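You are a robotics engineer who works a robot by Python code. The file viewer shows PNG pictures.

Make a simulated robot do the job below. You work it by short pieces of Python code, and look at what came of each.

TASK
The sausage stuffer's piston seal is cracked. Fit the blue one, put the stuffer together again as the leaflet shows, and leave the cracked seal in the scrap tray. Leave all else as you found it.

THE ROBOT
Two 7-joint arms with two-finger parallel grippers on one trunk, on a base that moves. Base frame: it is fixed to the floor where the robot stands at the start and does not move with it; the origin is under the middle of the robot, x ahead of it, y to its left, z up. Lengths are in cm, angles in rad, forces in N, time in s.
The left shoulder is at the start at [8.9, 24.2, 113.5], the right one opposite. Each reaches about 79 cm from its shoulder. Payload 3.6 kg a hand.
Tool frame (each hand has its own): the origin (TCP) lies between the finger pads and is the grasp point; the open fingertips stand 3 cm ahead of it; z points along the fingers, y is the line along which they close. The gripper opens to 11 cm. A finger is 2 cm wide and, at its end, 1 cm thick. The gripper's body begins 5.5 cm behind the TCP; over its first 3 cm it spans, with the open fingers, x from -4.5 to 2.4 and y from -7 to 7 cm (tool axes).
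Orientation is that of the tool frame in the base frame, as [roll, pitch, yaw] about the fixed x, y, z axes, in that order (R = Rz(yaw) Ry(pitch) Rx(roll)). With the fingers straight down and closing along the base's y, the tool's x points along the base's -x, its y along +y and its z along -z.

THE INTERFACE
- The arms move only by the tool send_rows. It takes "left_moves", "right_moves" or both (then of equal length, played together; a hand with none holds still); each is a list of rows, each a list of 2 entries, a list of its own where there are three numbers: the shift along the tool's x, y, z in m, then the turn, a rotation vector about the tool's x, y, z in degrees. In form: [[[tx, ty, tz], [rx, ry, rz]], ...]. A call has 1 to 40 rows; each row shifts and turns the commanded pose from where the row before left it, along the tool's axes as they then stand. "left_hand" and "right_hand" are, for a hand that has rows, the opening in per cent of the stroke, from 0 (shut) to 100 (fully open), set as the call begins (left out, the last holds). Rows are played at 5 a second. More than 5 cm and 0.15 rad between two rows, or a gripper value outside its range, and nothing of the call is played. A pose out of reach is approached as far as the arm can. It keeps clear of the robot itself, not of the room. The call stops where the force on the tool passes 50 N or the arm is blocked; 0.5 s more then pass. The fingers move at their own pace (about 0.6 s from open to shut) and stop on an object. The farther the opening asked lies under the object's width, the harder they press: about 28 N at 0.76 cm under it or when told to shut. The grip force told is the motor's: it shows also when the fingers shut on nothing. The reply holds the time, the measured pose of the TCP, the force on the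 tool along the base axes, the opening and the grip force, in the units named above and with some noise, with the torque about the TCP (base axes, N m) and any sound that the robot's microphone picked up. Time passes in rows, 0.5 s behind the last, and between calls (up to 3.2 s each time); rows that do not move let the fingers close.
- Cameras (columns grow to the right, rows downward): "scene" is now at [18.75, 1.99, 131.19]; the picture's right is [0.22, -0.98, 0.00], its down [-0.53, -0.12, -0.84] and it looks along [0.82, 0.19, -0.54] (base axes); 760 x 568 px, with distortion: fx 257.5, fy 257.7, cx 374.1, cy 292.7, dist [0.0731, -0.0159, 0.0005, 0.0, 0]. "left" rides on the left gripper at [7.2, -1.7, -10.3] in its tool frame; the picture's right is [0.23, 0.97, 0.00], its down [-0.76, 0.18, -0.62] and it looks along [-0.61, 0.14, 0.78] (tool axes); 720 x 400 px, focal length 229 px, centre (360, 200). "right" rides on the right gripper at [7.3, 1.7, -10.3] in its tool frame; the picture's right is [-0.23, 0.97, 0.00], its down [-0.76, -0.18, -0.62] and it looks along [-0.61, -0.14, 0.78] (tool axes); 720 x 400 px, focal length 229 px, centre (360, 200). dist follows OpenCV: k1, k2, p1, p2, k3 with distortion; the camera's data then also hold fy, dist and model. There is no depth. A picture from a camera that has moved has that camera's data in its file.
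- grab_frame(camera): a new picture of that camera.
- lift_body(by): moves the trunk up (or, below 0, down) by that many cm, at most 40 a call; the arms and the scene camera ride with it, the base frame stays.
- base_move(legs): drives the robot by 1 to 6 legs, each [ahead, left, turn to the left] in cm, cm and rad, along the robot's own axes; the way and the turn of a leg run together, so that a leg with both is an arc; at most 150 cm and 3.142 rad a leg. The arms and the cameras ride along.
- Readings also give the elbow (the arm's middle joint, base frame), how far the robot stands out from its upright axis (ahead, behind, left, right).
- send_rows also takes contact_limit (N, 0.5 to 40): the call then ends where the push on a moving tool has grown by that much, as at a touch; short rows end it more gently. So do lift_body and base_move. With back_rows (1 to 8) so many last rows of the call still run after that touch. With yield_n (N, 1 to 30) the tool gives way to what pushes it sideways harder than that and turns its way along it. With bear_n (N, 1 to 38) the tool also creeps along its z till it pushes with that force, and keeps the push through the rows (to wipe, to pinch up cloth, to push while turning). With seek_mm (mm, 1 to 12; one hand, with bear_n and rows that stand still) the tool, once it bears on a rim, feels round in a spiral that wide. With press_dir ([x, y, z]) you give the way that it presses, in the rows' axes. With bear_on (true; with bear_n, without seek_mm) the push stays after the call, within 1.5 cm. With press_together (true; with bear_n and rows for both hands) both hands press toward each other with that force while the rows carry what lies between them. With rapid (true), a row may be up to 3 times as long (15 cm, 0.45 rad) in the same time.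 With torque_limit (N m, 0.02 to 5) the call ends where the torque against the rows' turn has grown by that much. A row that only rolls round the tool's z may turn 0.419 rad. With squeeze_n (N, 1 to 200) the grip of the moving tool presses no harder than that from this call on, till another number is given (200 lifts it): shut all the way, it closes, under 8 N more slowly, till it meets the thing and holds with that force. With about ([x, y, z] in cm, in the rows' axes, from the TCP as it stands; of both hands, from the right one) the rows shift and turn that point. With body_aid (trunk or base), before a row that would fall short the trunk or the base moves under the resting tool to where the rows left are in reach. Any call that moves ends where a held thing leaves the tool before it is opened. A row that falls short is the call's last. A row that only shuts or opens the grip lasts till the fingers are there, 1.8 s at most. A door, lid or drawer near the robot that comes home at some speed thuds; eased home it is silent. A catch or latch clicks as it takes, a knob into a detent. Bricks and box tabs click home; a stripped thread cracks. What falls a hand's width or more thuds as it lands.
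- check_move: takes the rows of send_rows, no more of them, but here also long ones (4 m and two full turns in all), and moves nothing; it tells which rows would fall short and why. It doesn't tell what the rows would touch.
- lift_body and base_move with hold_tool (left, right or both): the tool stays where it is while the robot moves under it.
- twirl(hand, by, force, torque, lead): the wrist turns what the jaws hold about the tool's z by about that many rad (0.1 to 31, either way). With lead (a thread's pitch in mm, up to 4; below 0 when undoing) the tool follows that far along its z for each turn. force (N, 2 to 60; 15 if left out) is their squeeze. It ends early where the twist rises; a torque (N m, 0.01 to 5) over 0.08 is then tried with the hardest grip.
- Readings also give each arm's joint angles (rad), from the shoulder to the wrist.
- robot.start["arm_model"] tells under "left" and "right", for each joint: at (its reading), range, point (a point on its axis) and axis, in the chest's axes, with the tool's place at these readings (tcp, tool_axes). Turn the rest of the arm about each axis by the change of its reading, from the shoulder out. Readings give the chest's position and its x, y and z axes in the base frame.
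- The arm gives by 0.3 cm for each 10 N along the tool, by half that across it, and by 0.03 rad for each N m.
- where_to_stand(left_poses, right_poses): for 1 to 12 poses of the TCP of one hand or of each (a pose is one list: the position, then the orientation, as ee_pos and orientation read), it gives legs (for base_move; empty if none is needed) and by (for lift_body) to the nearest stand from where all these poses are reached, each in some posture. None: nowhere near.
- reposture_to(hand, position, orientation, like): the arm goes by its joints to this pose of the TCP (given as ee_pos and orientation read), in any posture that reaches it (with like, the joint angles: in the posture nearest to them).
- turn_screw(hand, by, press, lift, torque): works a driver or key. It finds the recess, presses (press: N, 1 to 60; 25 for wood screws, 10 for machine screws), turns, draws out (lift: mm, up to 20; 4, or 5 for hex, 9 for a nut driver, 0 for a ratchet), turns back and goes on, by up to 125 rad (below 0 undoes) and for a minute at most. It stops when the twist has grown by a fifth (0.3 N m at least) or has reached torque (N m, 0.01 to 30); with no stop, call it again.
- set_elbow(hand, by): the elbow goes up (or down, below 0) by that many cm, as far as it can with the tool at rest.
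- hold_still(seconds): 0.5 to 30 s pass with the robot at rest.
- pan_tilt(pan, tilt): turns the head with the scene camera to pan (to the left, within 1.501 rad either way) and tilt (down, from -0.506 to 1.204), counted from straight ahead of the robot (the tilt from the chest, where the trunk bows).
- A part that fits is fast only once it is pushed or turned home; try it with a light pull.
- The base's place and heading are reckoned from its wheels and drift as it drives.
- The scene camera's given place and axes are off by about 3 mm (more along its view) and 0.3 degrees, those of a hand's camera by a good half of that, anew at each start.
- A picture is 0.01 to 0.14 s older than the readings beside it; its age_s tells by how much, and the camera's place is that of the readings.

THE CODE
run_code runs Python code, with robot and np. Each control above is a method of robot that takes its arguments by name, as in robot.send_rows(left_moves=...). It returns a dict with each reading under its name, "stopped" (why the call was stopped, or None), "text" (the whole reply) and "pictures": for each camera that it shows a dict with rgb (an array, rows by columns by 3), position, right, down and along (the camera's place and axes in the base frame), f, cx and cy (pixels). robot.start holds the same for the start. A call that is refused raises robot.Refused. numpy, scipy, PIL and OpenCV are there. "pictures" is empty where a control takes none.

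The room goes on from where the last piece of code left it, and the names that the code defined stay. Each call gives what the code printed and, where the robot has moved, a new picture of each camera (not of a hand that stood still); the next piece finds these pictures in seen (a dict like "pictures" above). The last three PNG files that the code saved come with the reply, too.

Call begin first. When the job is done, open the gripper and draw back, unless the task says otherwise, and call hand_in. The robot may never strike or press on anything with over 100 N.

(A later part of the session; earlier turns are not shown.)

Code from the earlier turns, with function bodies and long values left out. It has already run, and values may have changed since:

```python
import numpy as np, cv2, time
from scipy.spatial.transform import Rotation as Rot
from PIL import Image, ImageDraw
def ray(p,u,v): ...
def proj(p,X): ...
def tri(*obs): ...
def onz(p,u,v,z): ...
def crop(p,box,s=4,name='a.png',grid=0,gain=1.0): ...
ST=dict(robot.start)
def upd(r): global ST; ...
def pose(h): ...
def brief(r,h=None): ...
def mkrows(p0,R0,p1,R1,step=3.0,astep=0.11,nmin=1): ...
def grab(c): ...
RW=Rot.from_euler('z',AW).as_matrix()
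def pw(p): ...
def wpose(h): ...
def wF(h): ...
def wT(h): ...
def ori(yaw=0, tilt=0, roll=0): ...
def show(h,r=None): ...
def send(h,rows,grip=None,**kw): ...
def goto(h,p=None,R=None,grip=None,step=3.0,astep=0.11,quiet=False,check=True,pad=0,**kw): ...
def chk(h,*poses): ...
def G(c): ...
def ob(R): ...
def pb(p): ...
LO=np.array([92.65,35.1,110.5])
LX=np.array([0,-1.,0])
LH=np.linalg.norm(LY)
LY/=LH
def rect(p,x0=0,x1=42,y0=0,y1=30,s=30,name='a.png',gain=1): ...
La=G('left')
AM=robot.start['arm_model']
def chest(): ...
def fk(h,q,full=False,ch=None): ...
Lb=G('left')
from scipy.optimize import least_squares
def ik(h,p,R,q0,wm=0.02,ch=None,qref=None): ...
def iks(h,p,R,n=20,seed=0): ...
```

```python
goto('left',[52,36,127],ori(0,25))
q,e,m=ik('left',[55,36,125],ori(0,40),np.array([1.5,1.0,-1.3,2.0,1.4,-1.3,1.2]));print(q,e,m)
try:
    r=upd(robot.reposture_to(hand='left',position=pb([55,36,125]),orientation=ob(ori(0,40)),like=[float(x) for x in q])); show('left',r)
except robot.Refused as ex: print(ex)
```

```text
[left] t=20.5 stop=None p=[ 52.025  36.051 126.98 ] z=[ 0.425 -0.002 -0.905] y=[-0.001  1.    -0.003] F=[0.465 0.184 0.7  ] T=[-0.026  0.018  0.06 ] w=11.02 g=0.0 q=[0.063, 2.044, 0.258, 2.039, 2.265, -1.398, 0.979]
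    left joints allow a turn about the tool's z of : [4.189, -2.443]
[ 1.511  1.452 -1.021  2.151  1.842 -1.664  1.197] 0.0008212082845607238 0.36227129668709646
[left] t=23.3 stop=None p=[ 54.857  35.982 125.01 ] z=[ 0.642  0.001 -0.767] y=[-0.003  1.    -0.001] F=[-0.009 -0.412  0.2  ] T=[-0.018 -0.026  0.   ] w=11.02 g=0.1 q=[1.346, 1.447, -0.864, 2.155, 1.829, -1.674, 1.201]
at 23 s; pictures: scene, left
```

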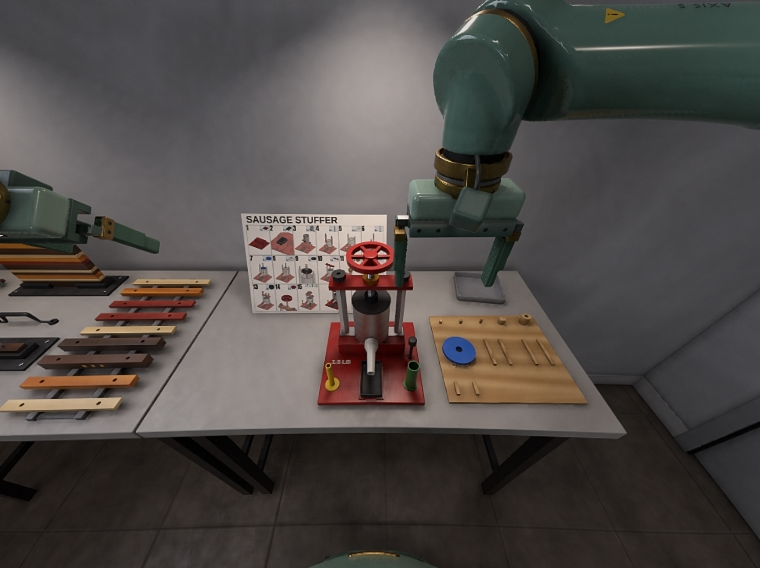

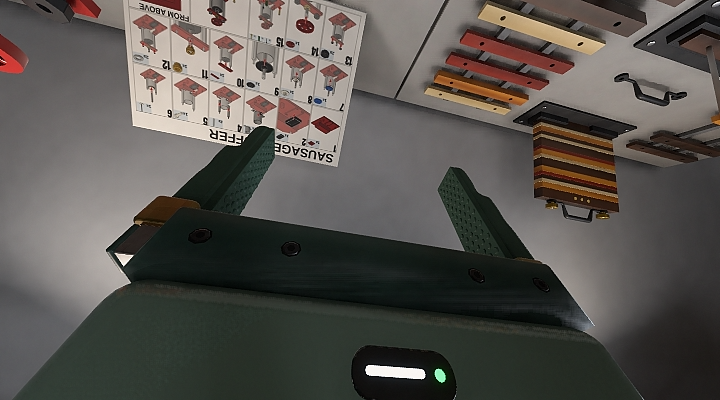

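```python
goto('left',[66,27,112],ori(0,50))
goto('left',[78,26,103],ori(0,50))
Lc=G('left'); rect(Lc,0,21,11,21,66,'a.png')
goto('left',[80,24,110],ori(0,50))
goto('left',[82,15,111],ori(-18,50))
Ld=G('left'); rect(Ld,20,42,2,21,60,'b.png')
```

```text
[left] t=25.2 stop=None p=[ 66.175  26.987 112.18 ] z=[ 0.769 -0.003 -0.639] y=[ 0.001  1.    -0.004] F=[ 0.359 -0.202 -0.3  ] T=[ 0.019 -0.005  0.03 ] w=11.02 g=0.0 q=[1.075, 1.035, -1.016, 1.99, 1.042, -1.379, 1.342]
    left joints allow a turn about the tool's z of : [4.538, -2.793]
   err [ 0.175 -0.013  0.18 ] 0.32
[left] t=26.9 stop=None p=[ 77.978  26.132 102.9  ] z=[ 0.764 -0.    -0.646] y=[0.003 1.    0.003] F=[ 0.737  0.42  -0.4  ] T=[0.018 0.026 0.03 ] w=11.02 g=0.0 q=[1.096, 0.684, -1.101, 1.33, 0.853, -1.004, 1.028]
    left joints allow a turn about the tool's z of : [4.887, -3.316]
[left] t=27.9 stop=None p=[ 79.76   24.007 109.97 ] z=[ 0.764  0.    -0.646] y=[0.002 1.    0.003] F=[0.325 0.43  0.4  ] T=[ 0.019 -0.005 -0.02 ] w=11.02 g=0.1 q=[1.225, 0.623, -1.063, 1.309, 0.981, -1.173, 1.012]
    left joints allow a turn about the tool's z of : [4.363, -3.142]
[left] t=29.2 stop=None p=[ 82.165  15.024 111.1  ] z=[ 0.734 -0.234 -0.638] y=[0.304 0.953 0.   ] F=[-0.824  0.018 -0.2  ] T=[ 0.029 -0.008  0.01 ] w=11.02 g=0.0 q=[1.286, 0.454, -1.068, 1.133, 1.15, -1.025, 0.606]
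    left joints allow a turn about the tool's z of : [3.665, -3.316]
at 29 s; pictures: scene, left, a.png, b.png
```

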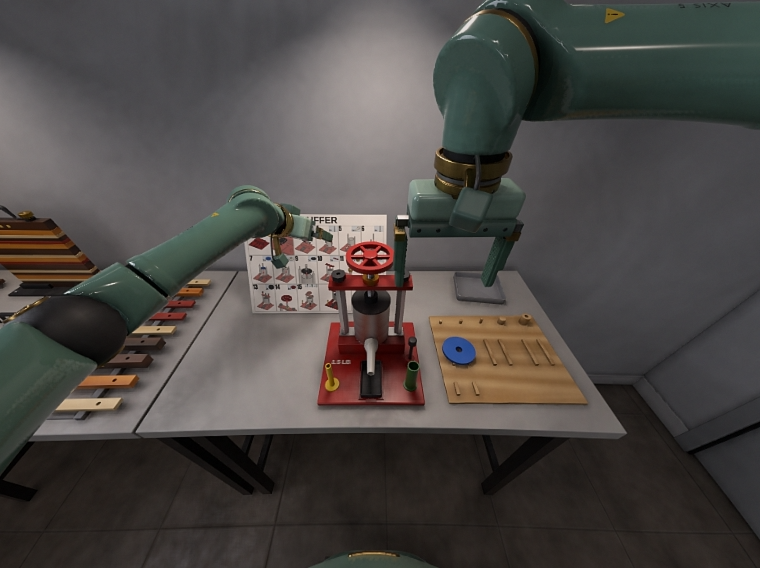

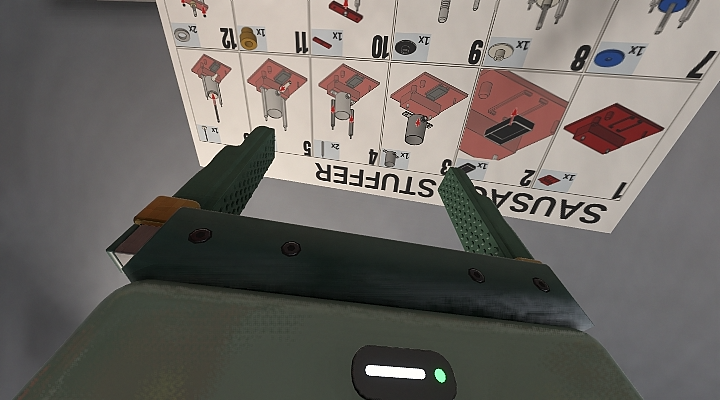

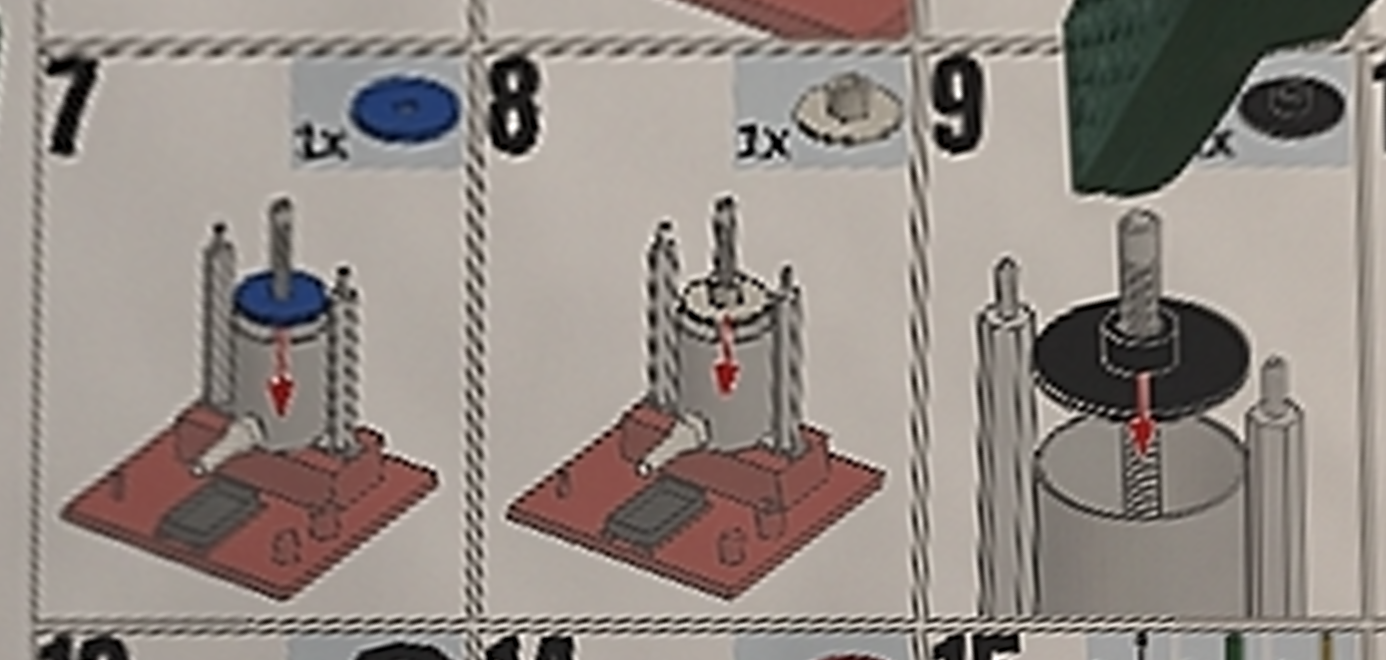

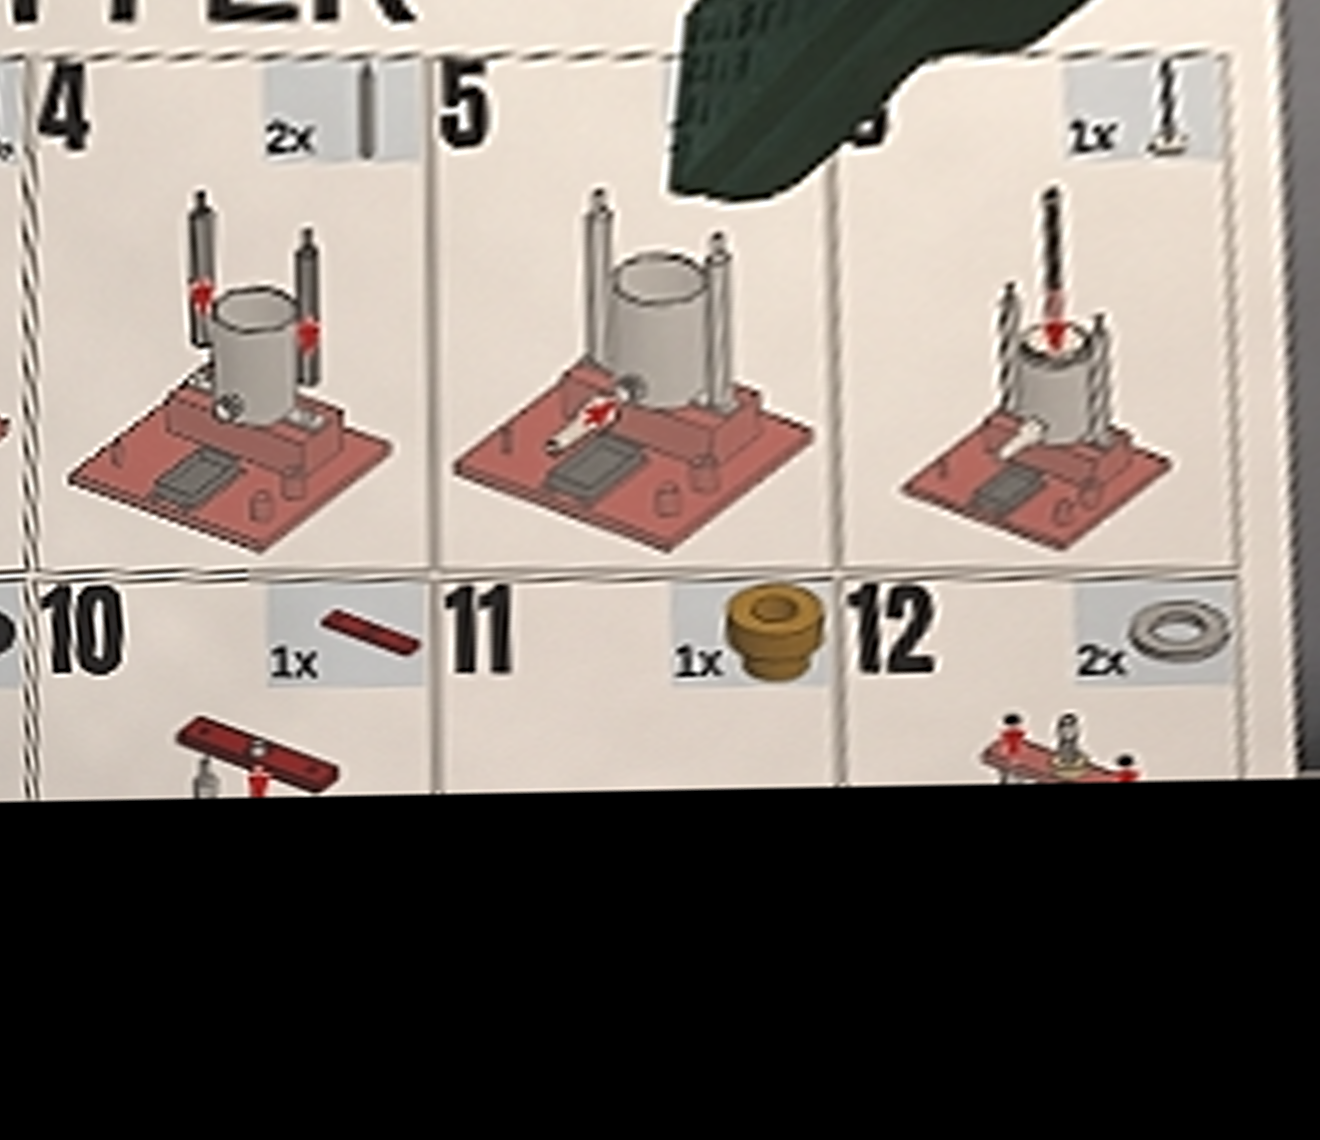

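```python
goto('left',[79,25,112],ori(0,50),quiet=True)
goto('left',[60,26,114],ori(0,50),quiet=True)
goto('right',[52,-34,118],ori(0,0),quiet=True)
goto('right',[62,-36,104],ori(0,5))
Ra=G('right')
goto('left',[54,12,116],ori(-45,45))
Le=G('left')
crop(Ra,(150,0,600,250),3,'a.png',grid=20)
crop(Le,(150,0,600,250),3,'b.png',grid=20,gain=1.3)
```

```text
[right] t=36.5 stop=None p=[ 62.036 -36.356 104.08 ] z=[ 0.091 -0.001 -0.996] y=[ 0.002  1.    -0.001] F=[0.754 0.105 0.6  ] T=[ 0.011 -0.034  0.01 ] w=11.0 g=0.0 q=[1.777, 0.899, -1.958, 1.545, -1.946, 1.447, -2.925]
    right joints allow a turn about the tool's z of : [6.283, 0.0]
   err [ 0.036 -0.356  0.08 ] 0.26
[left] t=38.6 stop=None p=[ 54.089  12.025 115.89 ] z=[ 0.498 -0.497 -0.711] y=[ 0.705  0.709 -0.001] F=[-0.053 -0.193 -0.2  ] T=[-0.008 -0.029 -0.01 ] w=11.02 g=0.1 q=[1.211, 1.025, -1.045, 2.295, 1.545, -1.312, 0.826]
    left joints allow a turn about the tool's z of : [3.84, -2.094]
at 39 s; pictures: scene, right, left, a.png, b.png
```

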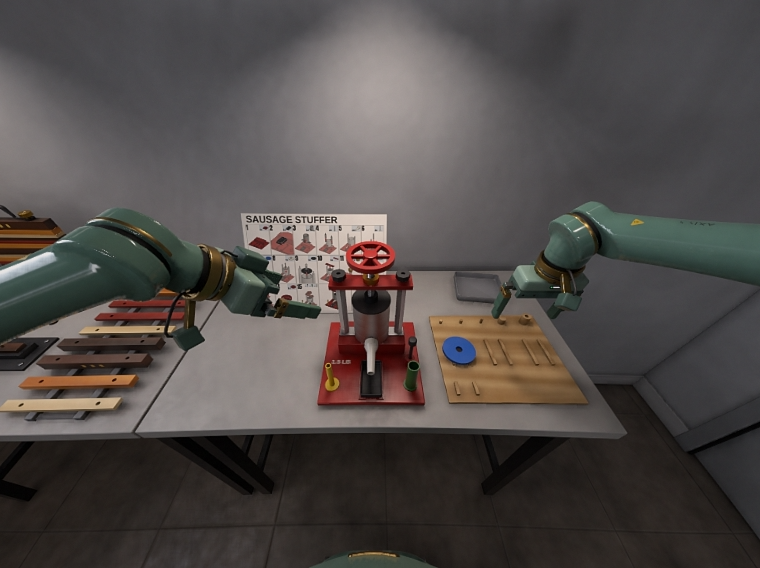

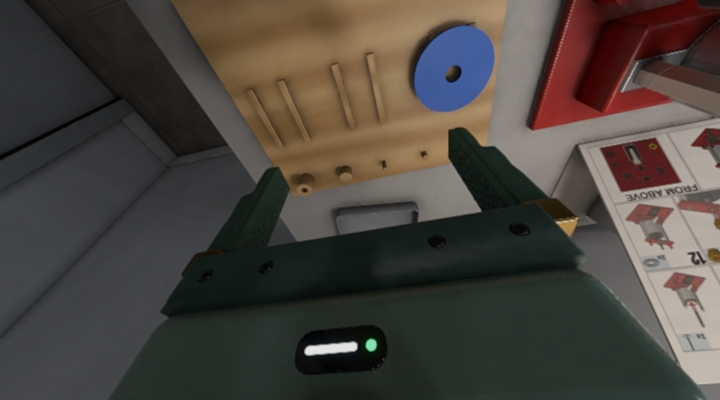

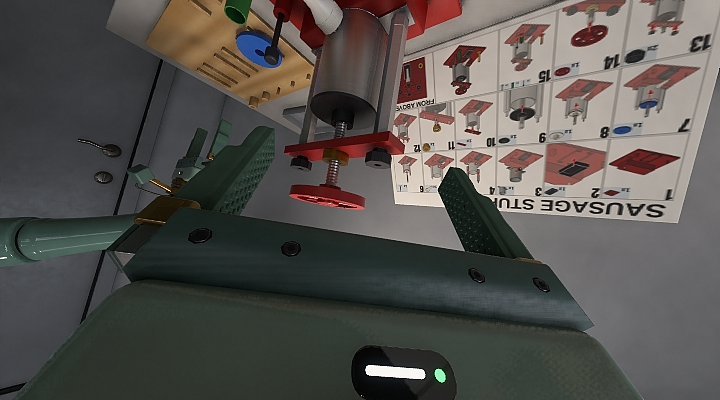

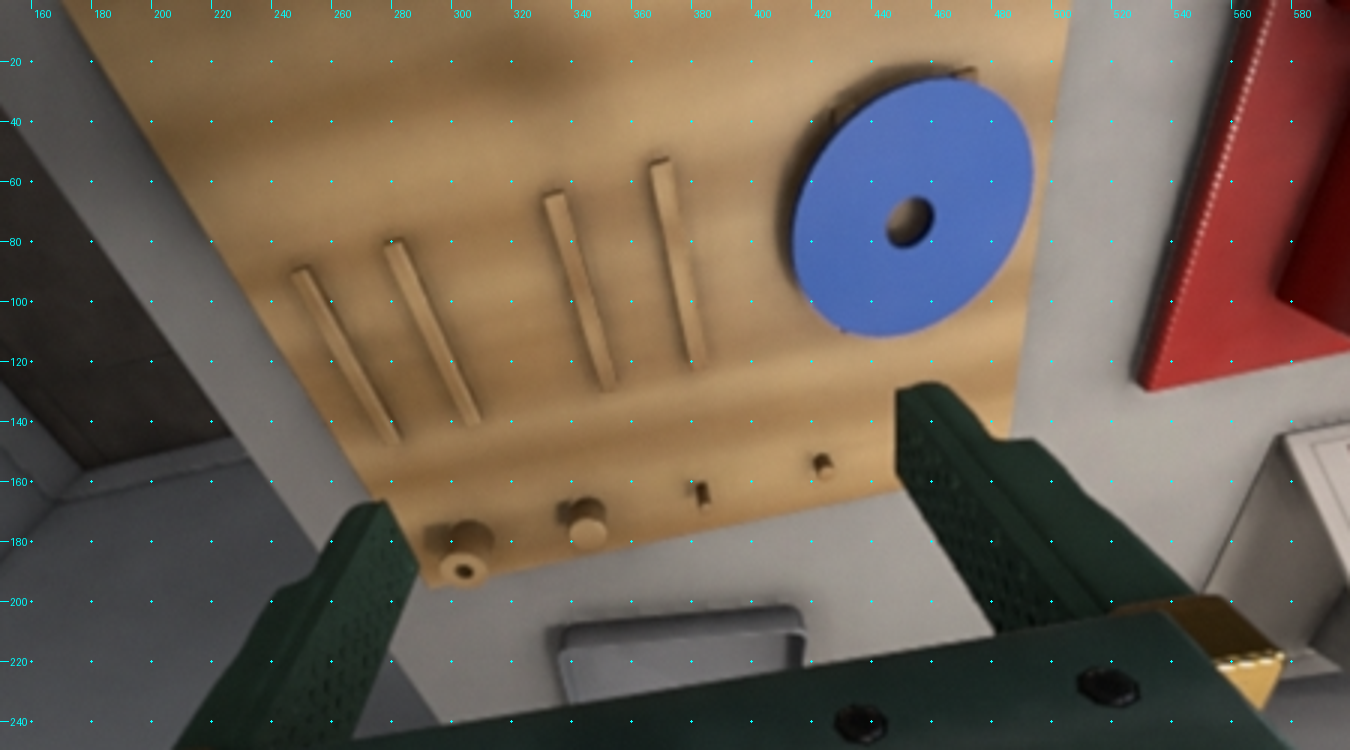

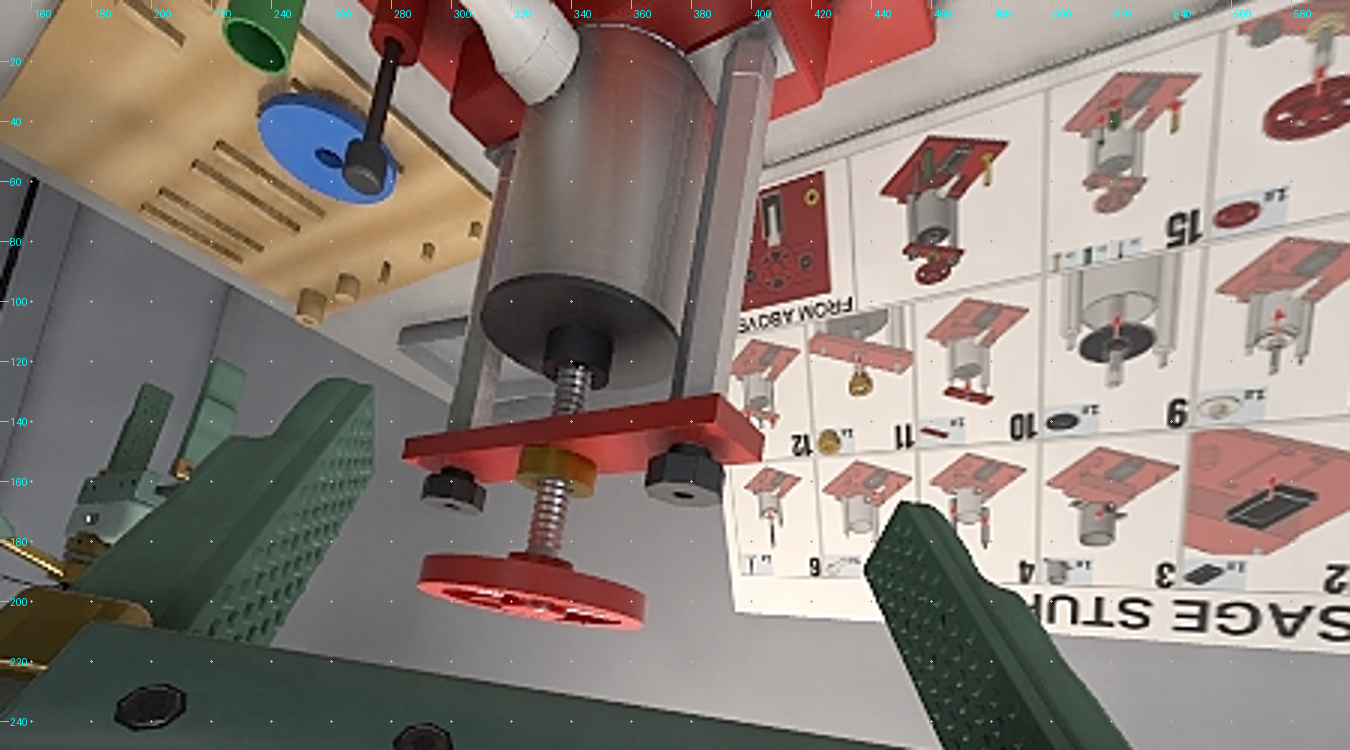

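```python
def ortho(p,O,ex,ey,xr,yr,s=60,name='a.png',grid=1,gain=1.0,marks=(),circles=()):
    # image right = ex, image up = ey ; coordinates are offsets from O
    O=np.array(O,float);ex=np.array(ex,float);ey=np.array(ey,float)
    xs,ys=np.meshgrid(xr[0]+(np.arange(int((xr[1]-xr[0])*s))+.5)/s, yr[1]-(np.arange(int((yr[1]-yr[0])*s))+.5)/s)
    X=O+xs.reshape(-1,1)*ex+ys.reshape(-1,1)*ey
    uv=proj(p,X).astype(np.float32)
    uv[((X-p['position'])@p['along'])<=0]=-10
    im=cv2.remap(p['rgb'],uv[:,0].reshape(xs.shape),uv[:,1].reshape(xs.shape),cv2.INTER_CUBIC)
    if gain!=1: im=np.clip(255*(im/255.)**(1/gain),0,255).astype(np.uint8)
    im=Image.fromarray(im);d=ImageDraw.Draw(im)
    f=lambda x,y:((x-xr[0])*s,(yr[1]-y)*s)
    if grid:
        gx=np.arange(np.ceil(xr[0]/grid)*grid,xr[1],grid);gy=np.arange(np.ceil(yr[0]/grid)*grid,yr[1],grid)
        for x in gx:
            d.text((f(x,0)[0]+2,2),f'{x:g}',fill=(0,255,255))
            for y in gy:
                a,b=f(x,y);d.line([(a-2,b),(a+2,b)],fill=(0,255,255));d.line([(a,b-2),(a,b+2)],fill=(0,255,255))
        for y in gy: d.text((2,f(0,y)[1]-5),f'{y:g}',fill=(0,255,255))
    for x,y,r_ in circles:
        a,b=f(x,y);d.ellipse([a-r_*s,b-r_*s,a+r_*s,b+r_*s],outline=(0,255,0))
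    if name: im.save(name)
    return im
def top(p,z,ur,vr,s=60,name='a.png',circles=(),**k):
    # seen from above: up = +u, right = -v (labels along the top are -v)
    return ortho(p,[0,0,z],[0,-1,0],[1,0,0],(-vr[1],-vr[0]),ur,s,name,circles=[(-c[1],c[0],c[2]) for c in circles],**k)
def front(p,u,vr,zr,s=60,name='a.png',**k):
    return ortho(p,[u,0,0],[0,-1,0],[0,0,1],(-vr[1],-vr[0]),zr,s,name,**k)
def side(p,v,ur,zr,s=60,name='a.png',**k):
    return ortho(p,[0,v,0],[1,0,0],[0,0,1],ur,zr,s,name,**k)
def hcat(ims,name='a.png'):
    W=sum(i.width for i in ims)+6*(len(ims)-1);H=max(i.height for i in ims);o=Image.new('RGB',(W,H));x=0
    for i in ims:o.paste(i,(x,0));x+=i.width+6
    o.save(name)
S2=G('scene')
print('knobL',tri((S2,338.5,273),(Le,377,164.5)))
print('knobR',tri((S2,403,273.5),(Le,300,165.5)))
print('wheel',tri((S2,371,253),(Le,326.5,201)))
print('bar FL bottom',tri((S2,329.5,289.5),(Le,388.5,131)))
print('blue',tri((S2,460,348),(Ra,453,73.5),(Le,259.5,52)))
```

```text
knobL (array([ 66.323,   4.667, 110.03 ]), [0.11, 0.11])
knobR (array([ 66.154,  -9.327, 109.836]), [0.04, 0.04])
wheel (array([ 66.33 ,  -2.449, 115.042]), [0.03, 0.03])
bar FL bottom (array([ 64.47 ,   6.733, 106.891]), [0.1, 0.1])
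blue (array([ 63.313, -25.784,  86.401]), [0.31, 0.17, 0.21])
at 39 s; pictures: none, as the robot has not moved
```

```python
goto('left',[55,4,113],ori(-15,65))
Lf=G('left'); front(Lf,66.3,(-13,8),(99,117),62,'a.png',gain=1.3)
goto('left',[53,12,113],ori(-45,65),quiet=True)
goto('left',[62,15,112],ori(-75,65))
Lg=G('left'); side(Lg,4.65,(61,72),(104,116),90,'b.png',gain=1.5)
```

```text
[left] t=40.2 stop=None p=[ 55.18    3.962 113.22 ] z=[ 0.878 -0.233 -0.418] y=[0.257 0.966 0.001] F=[-0.29  -1.061  0.7  ] T=[-0.005 -0.019  0.02 ] w=11.02 g=0.0 q=[0.955, 0.576, -1.194, 2.368, 0.63, -1.852, 1.733]
    left joints allow a turn about the tool's z of : [5.934, -2.269]
   err [ 0.18  -0.038  0.22 ] 0.34
[left] t=43.3 stop=None p=[ 61.827  14.844 112.04 ] z=[ 0.235 -0.88  -0.414] y=[ 0.966  0.258 -0.   ] F=[ 0.588  0.254 -0.3  ] T=[-0.012 -0.007  0.04 ] w=11.02 g=0.1 q=[1.241, 1.009, -1.297, 1.655, 2.583, -0.89, -0.932]
    left joints allow a turn about the tool's z of : [2.618, -4.189]
at 43 s; pictures: scene, left, a.png, b.png
```

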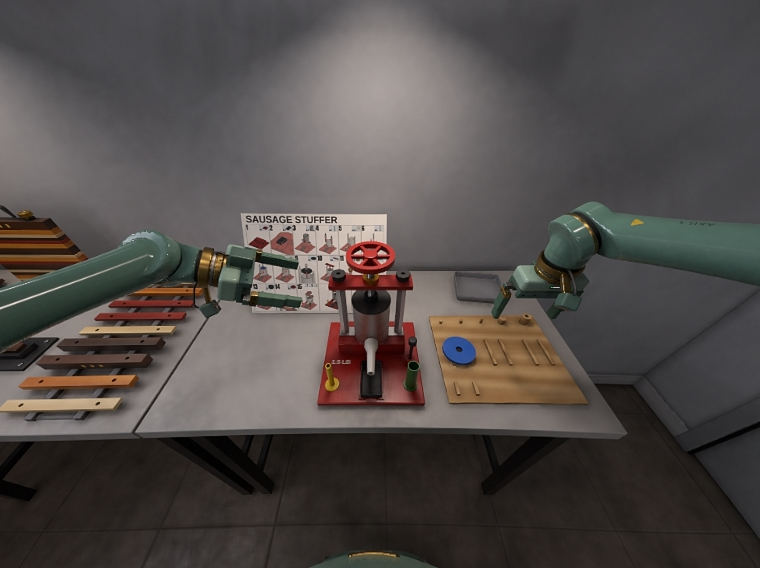

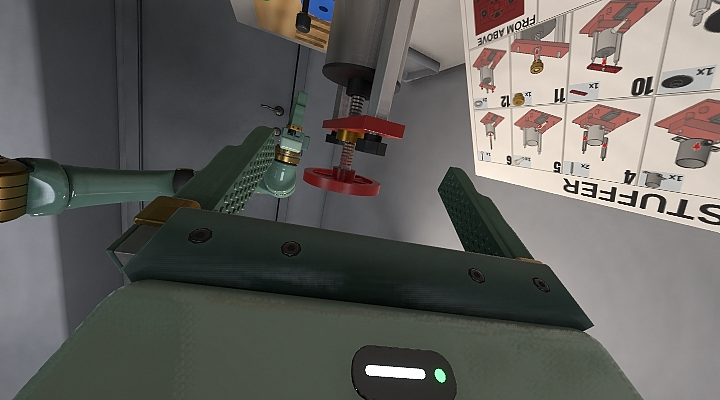

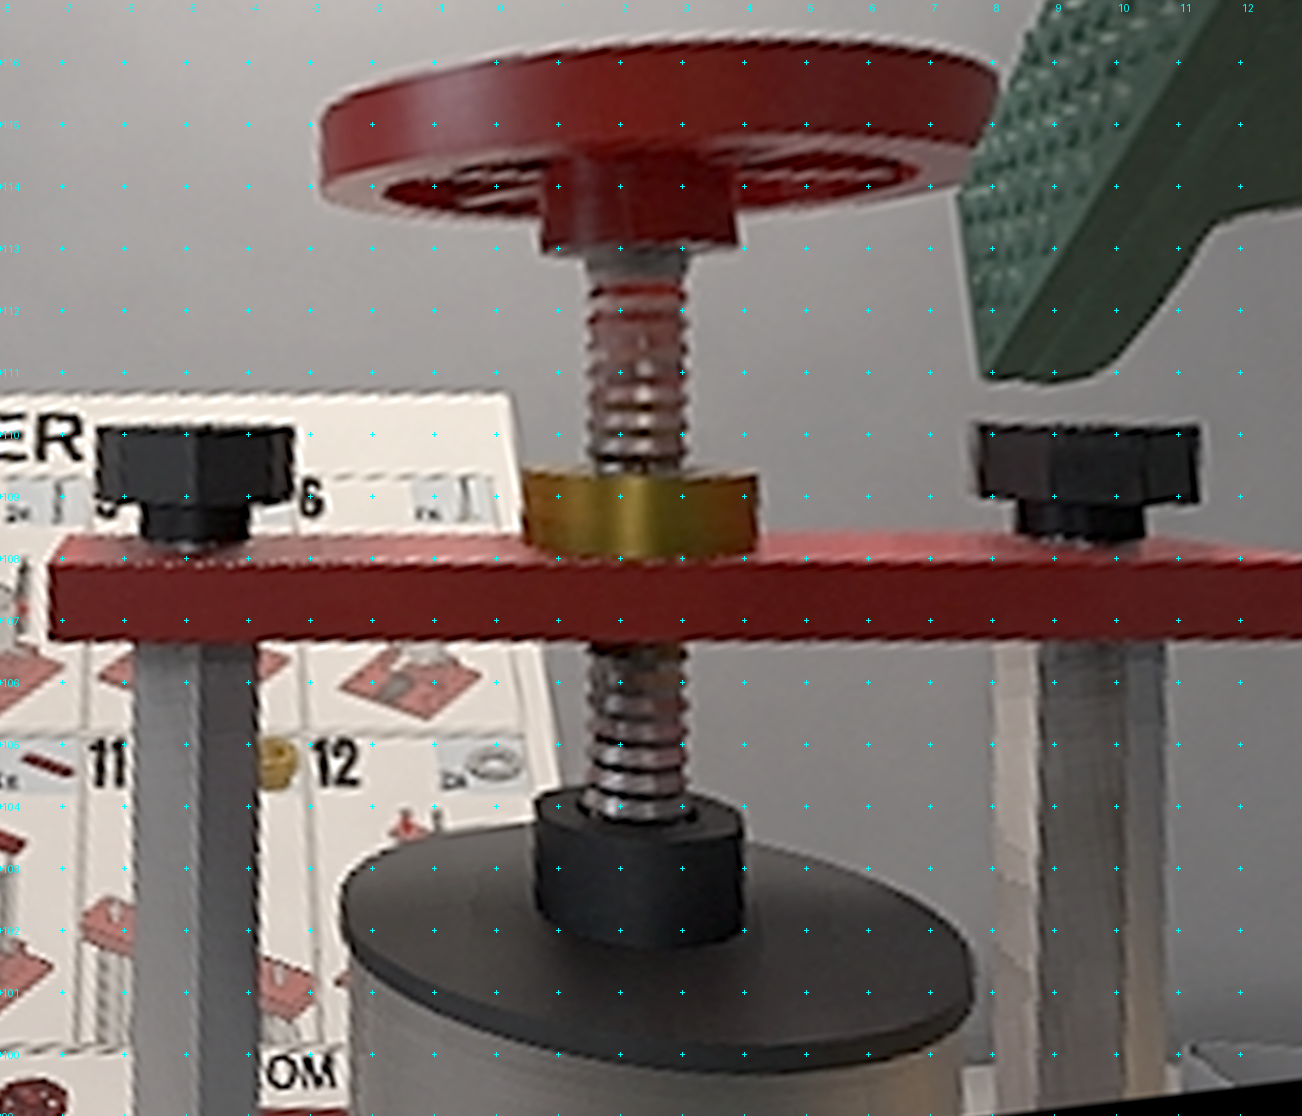

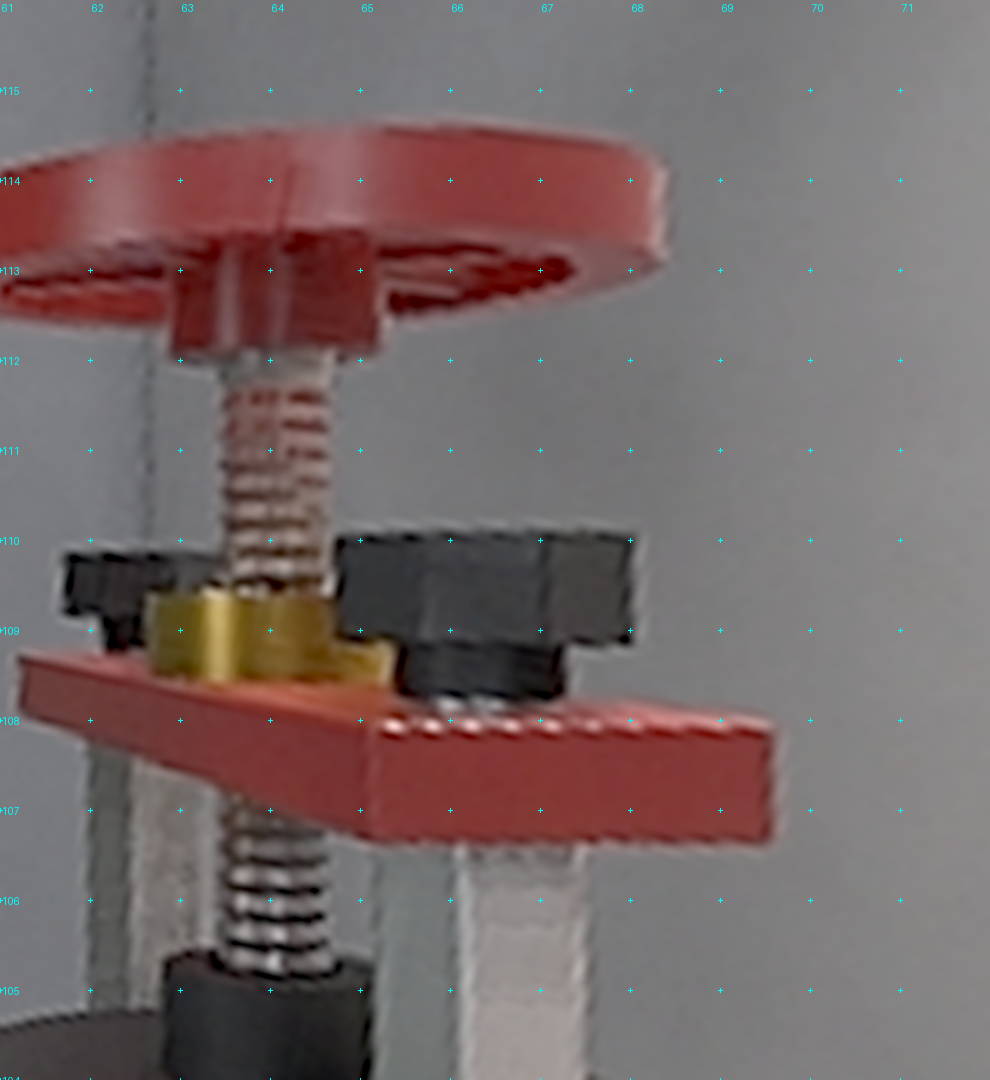

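```python
def GS(c):
    upd(robot.hold_still(seconds=0.6)); return G(c)
CL=[La,Lb,Lc,Ld,Le,Lg]
goto('left',[62,26,114],ori(-40,50),quiet=True)
for p,R in [([68,27,108],ori(0,40,0)),([68,27,108],ori(15,60,70)),([68,27,108],ori(-10,70,140)),([68,27,106],ori(0,75,200)),([68,27,108],ori(0,55,90)),([68,27,108],ori(0,50,-10)),([68,27,108],ori(-30,65,-80)),([70,26,114],ori(0,10,0))]:
    goto('left',p,R,quiet=True); CL.append(GS('left'))
show('left')
ims=[Image.fromarray(rect(p,s=10,name=None)) for p in CL]
o=Image.new('RGB',(420*4,300*4))
for i,im in enumerate(ims): o.paste(im,((i%4)*420,(i//4)*300))
o.save('a.png')
```

```text
[left] t=72.9 stop=None p=[ 69.966  25.836 113.99 ] z=[ 0.171 -0.001 -0.985] y=[ 0.002  1.    -0.001] F=[ 0.333 -0.298  1.3  ] T=[ 0.036 -0.02   0.02 ] w=11.02 g=0.2 q=[1.681, 0.681, -1.492, 1.234, 2.061, -1.854, 1.138]
at 73 s; pictures: scene, left, a.png
```

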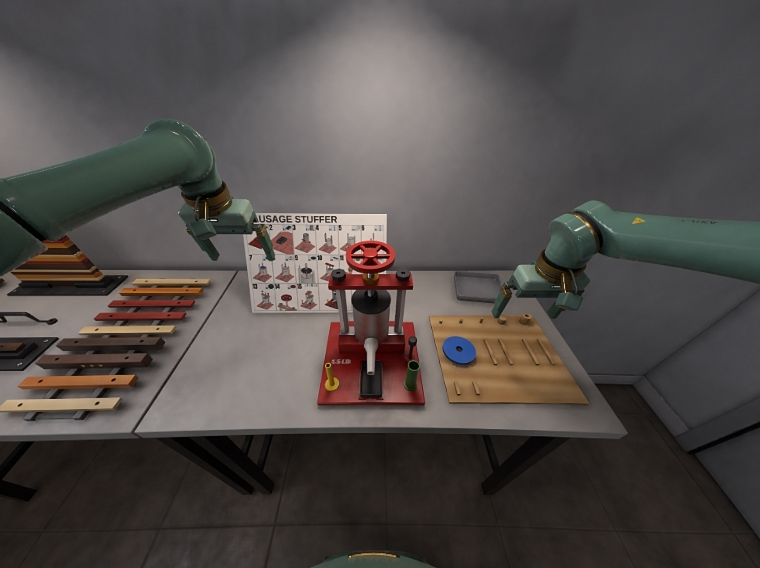

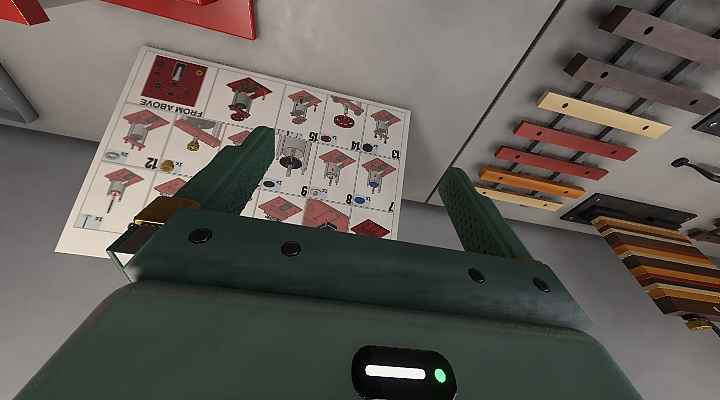

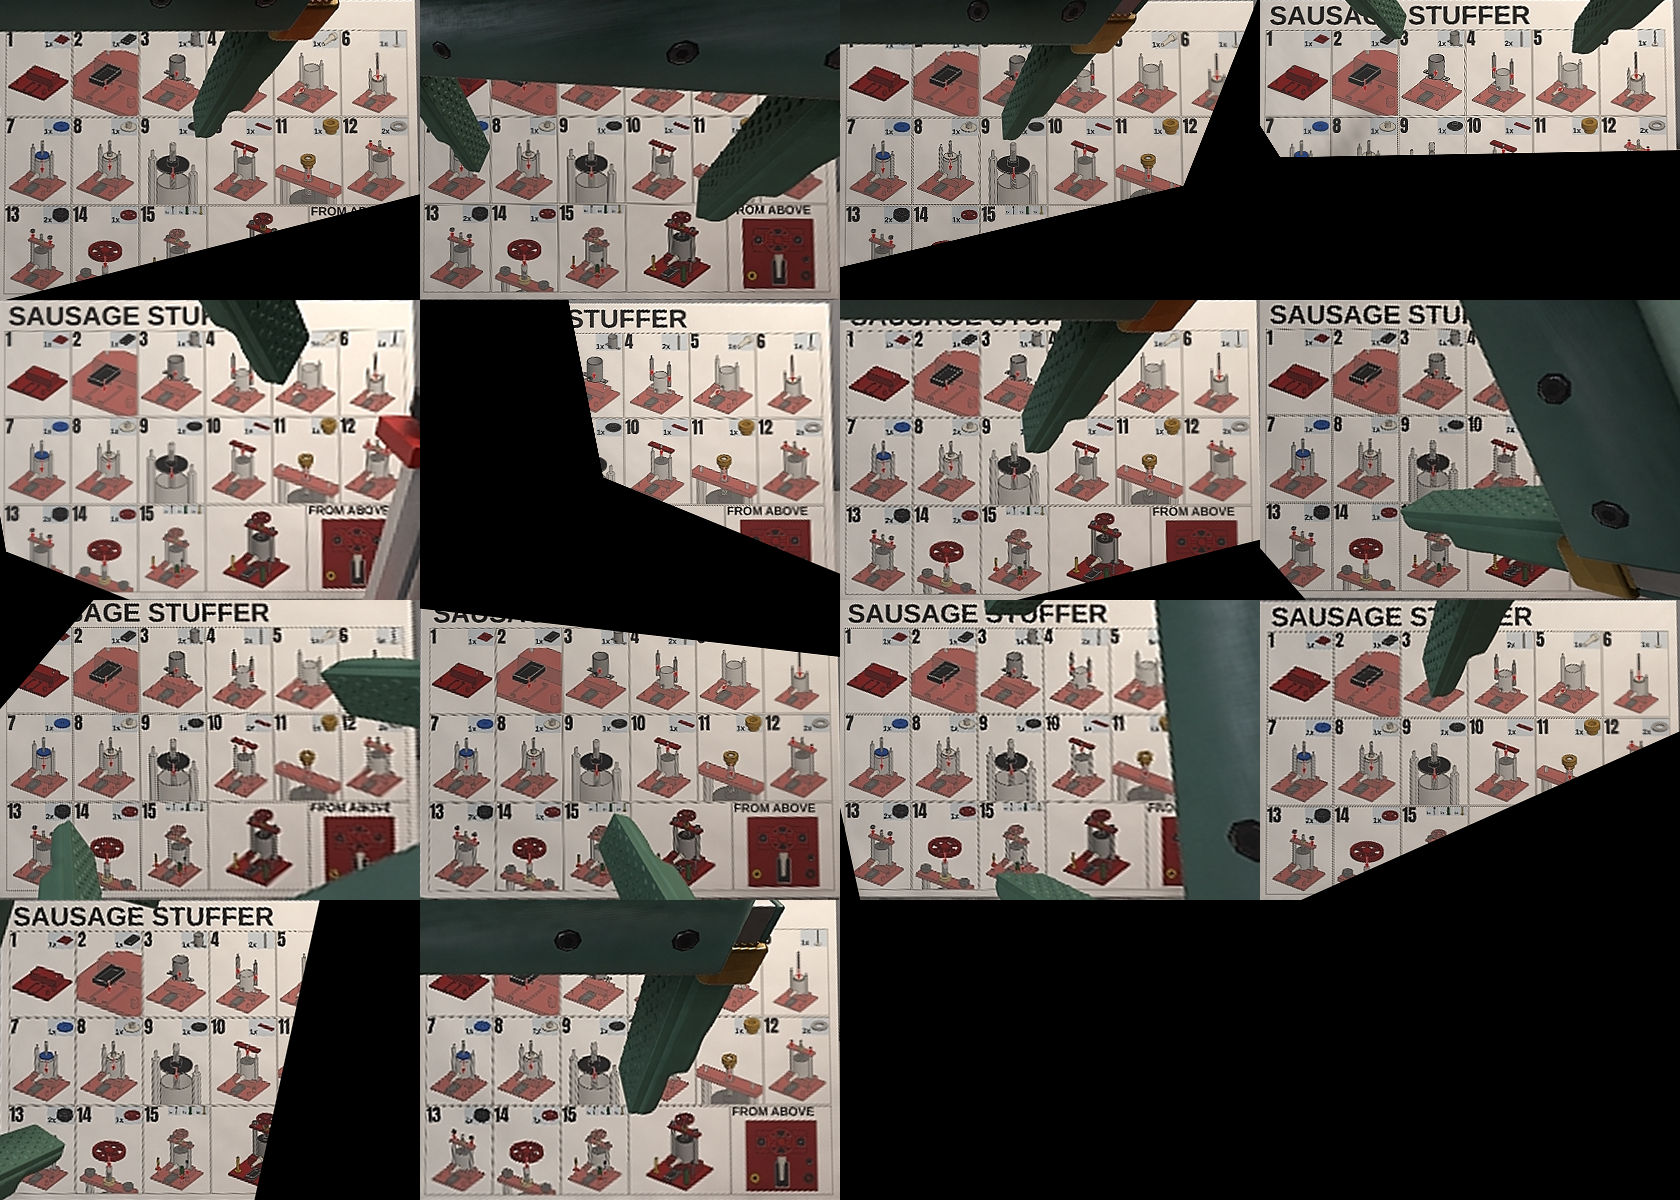

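```python
goto('left',[55,32,118],ori(0,20),quiet=True)
goto('right',[55,-40,124],ori(0,20))
q,e,m=ik('right',[55,-40,124],ori(0,35),np.array([1.5,1.4,-1.0,2.1,1.8,-1.6,1.2]));print(q,e,m)
try:
    r=upd(robot.reposture_to(hand='right',position=pb([55,-40,124]),orientation=ob(ori(0,35)),like=[float(x) for x in q])); show('right',r)
except robot.Refused as ex: print(ex)
VR=[([68,-26,114],ori(40,45,0)),([68,-26,115],ori(45,60,-70)),([68,-26,115],ori(45,70,-140)),([68,-26,115],ori(50,75,-190)),([74,-24,112],ori(60,55,-90)),([70,-24,130],ori(40,35,-40)),([70,-8,131],ori(30,25,0)),([70,-8,131],ori(30,35,-90)),([70,-8,131],ori(20,45,-170)),([70,-8,131],ori(20,45,30))]
chk('right',*VR[:5])
```

```text
[right] t=76.5 stop=None p=[ 55.164 -39.836 124.08 ] z=[ 0.345  0.003 -0.939] y=[-0.007  1.     0.001] F=[-0.088 -0.702  0.2  ] T=[ 0.022  0.004 -0.02 ] w=11.0 g=0.0 q=[2.309, 1.239, -1.934, 1.948, -2.046, 1.777, -3.016]
    right joints allow a turn about the tool's z of : [6.109, 0.0]
[ 1.616  1.377 -1.16   2.138  1.896 -1.747  1.286] 0.0008269586867976975 0.37491455802635354
[right] t=81.8 stop=None p=[ 54.933 -40.001 123.88 ] z=[ 0.57   0.003 -0.822] y=[-0.     1.     0.004] F=[ 0.71  -0.816 -0.5  ] T=[ 0.047 -0.054 -0.01 ] w=11.0 g=0.0 q=[1.66, 1.379, -1.19, 2.135, 1.915, -1.751, 1.286]
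19 right hand would fall short: row 13, 14, 15, 16 (row 13: joint 7 at its end (1 is at the shoulder); short by 0.0 cm and 0.227 rad; another posture of the arm reaches the last pose; with body_aid the robot looks for a place from which the rows are in reach)
at 82 s; pictures: scene, right, left
```

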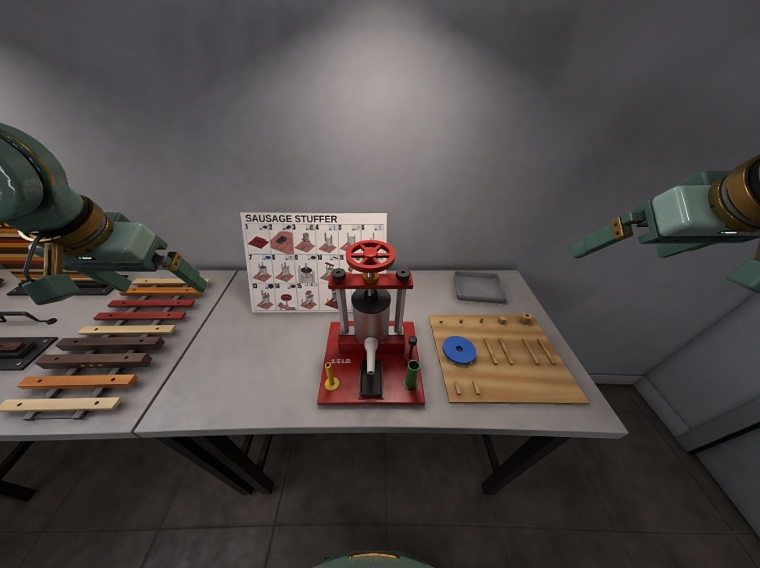

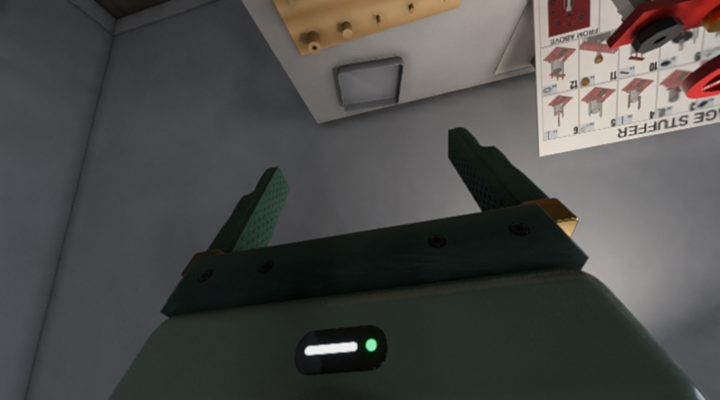

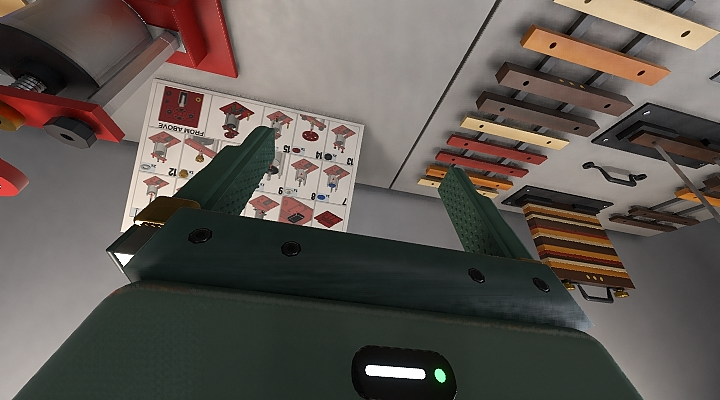

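```python
CR=[]
VR=[([70,-26,114],ori(40,45,0)),([70,-26,115],ori(45,60,-70)),([70,-26,115],ori(40,70,-140)),([76,-22,114],ori(55,55,-70)),([78,-20,112],ori(55,45,30)),([78,-20,114],ori(45,55,100)),([74,-22,130],ori(40,35,0)),([72,-6,130],ori(25,15,0)),([72,-6,130],ori(25,35,-90)),([72,-6,130],ori(10,45,-150)),([72,-6,130],ori(20,45,-60)),([72,-6,130],ori(20,35,50))]
for p,R in VR:
    r=goto('right',p,R,quiet=True); 
    if r['stopped']: break
    CR.append(GS('right'))
show('right')
ims=[Image.fromarray(rect(p,s=10,name=None)) for p in CR]
o=Image.new('RGB',(420*4,300*3))
for i,im in enumerate(ims): o.paste(im,((i%4)*420,(i//4)*300))
o.save('a.png')
```

```text
[right] t=125.1 stop=None p=[ 71.957  -5.998 130.02 ] z=[ 0.543  0.202 -0.815] y=[0.366 0.817 0.446] F=[ 0.517 -0.763 -1.1  ] T=[-0.007  0.012 -0.01 ] w=11.0 g=0.1 q=[1.967, 0.241, -1.567, 1.206, 1.908, -1.494, 1.969]
at 125 s; pictures: scene, right, a.png
```

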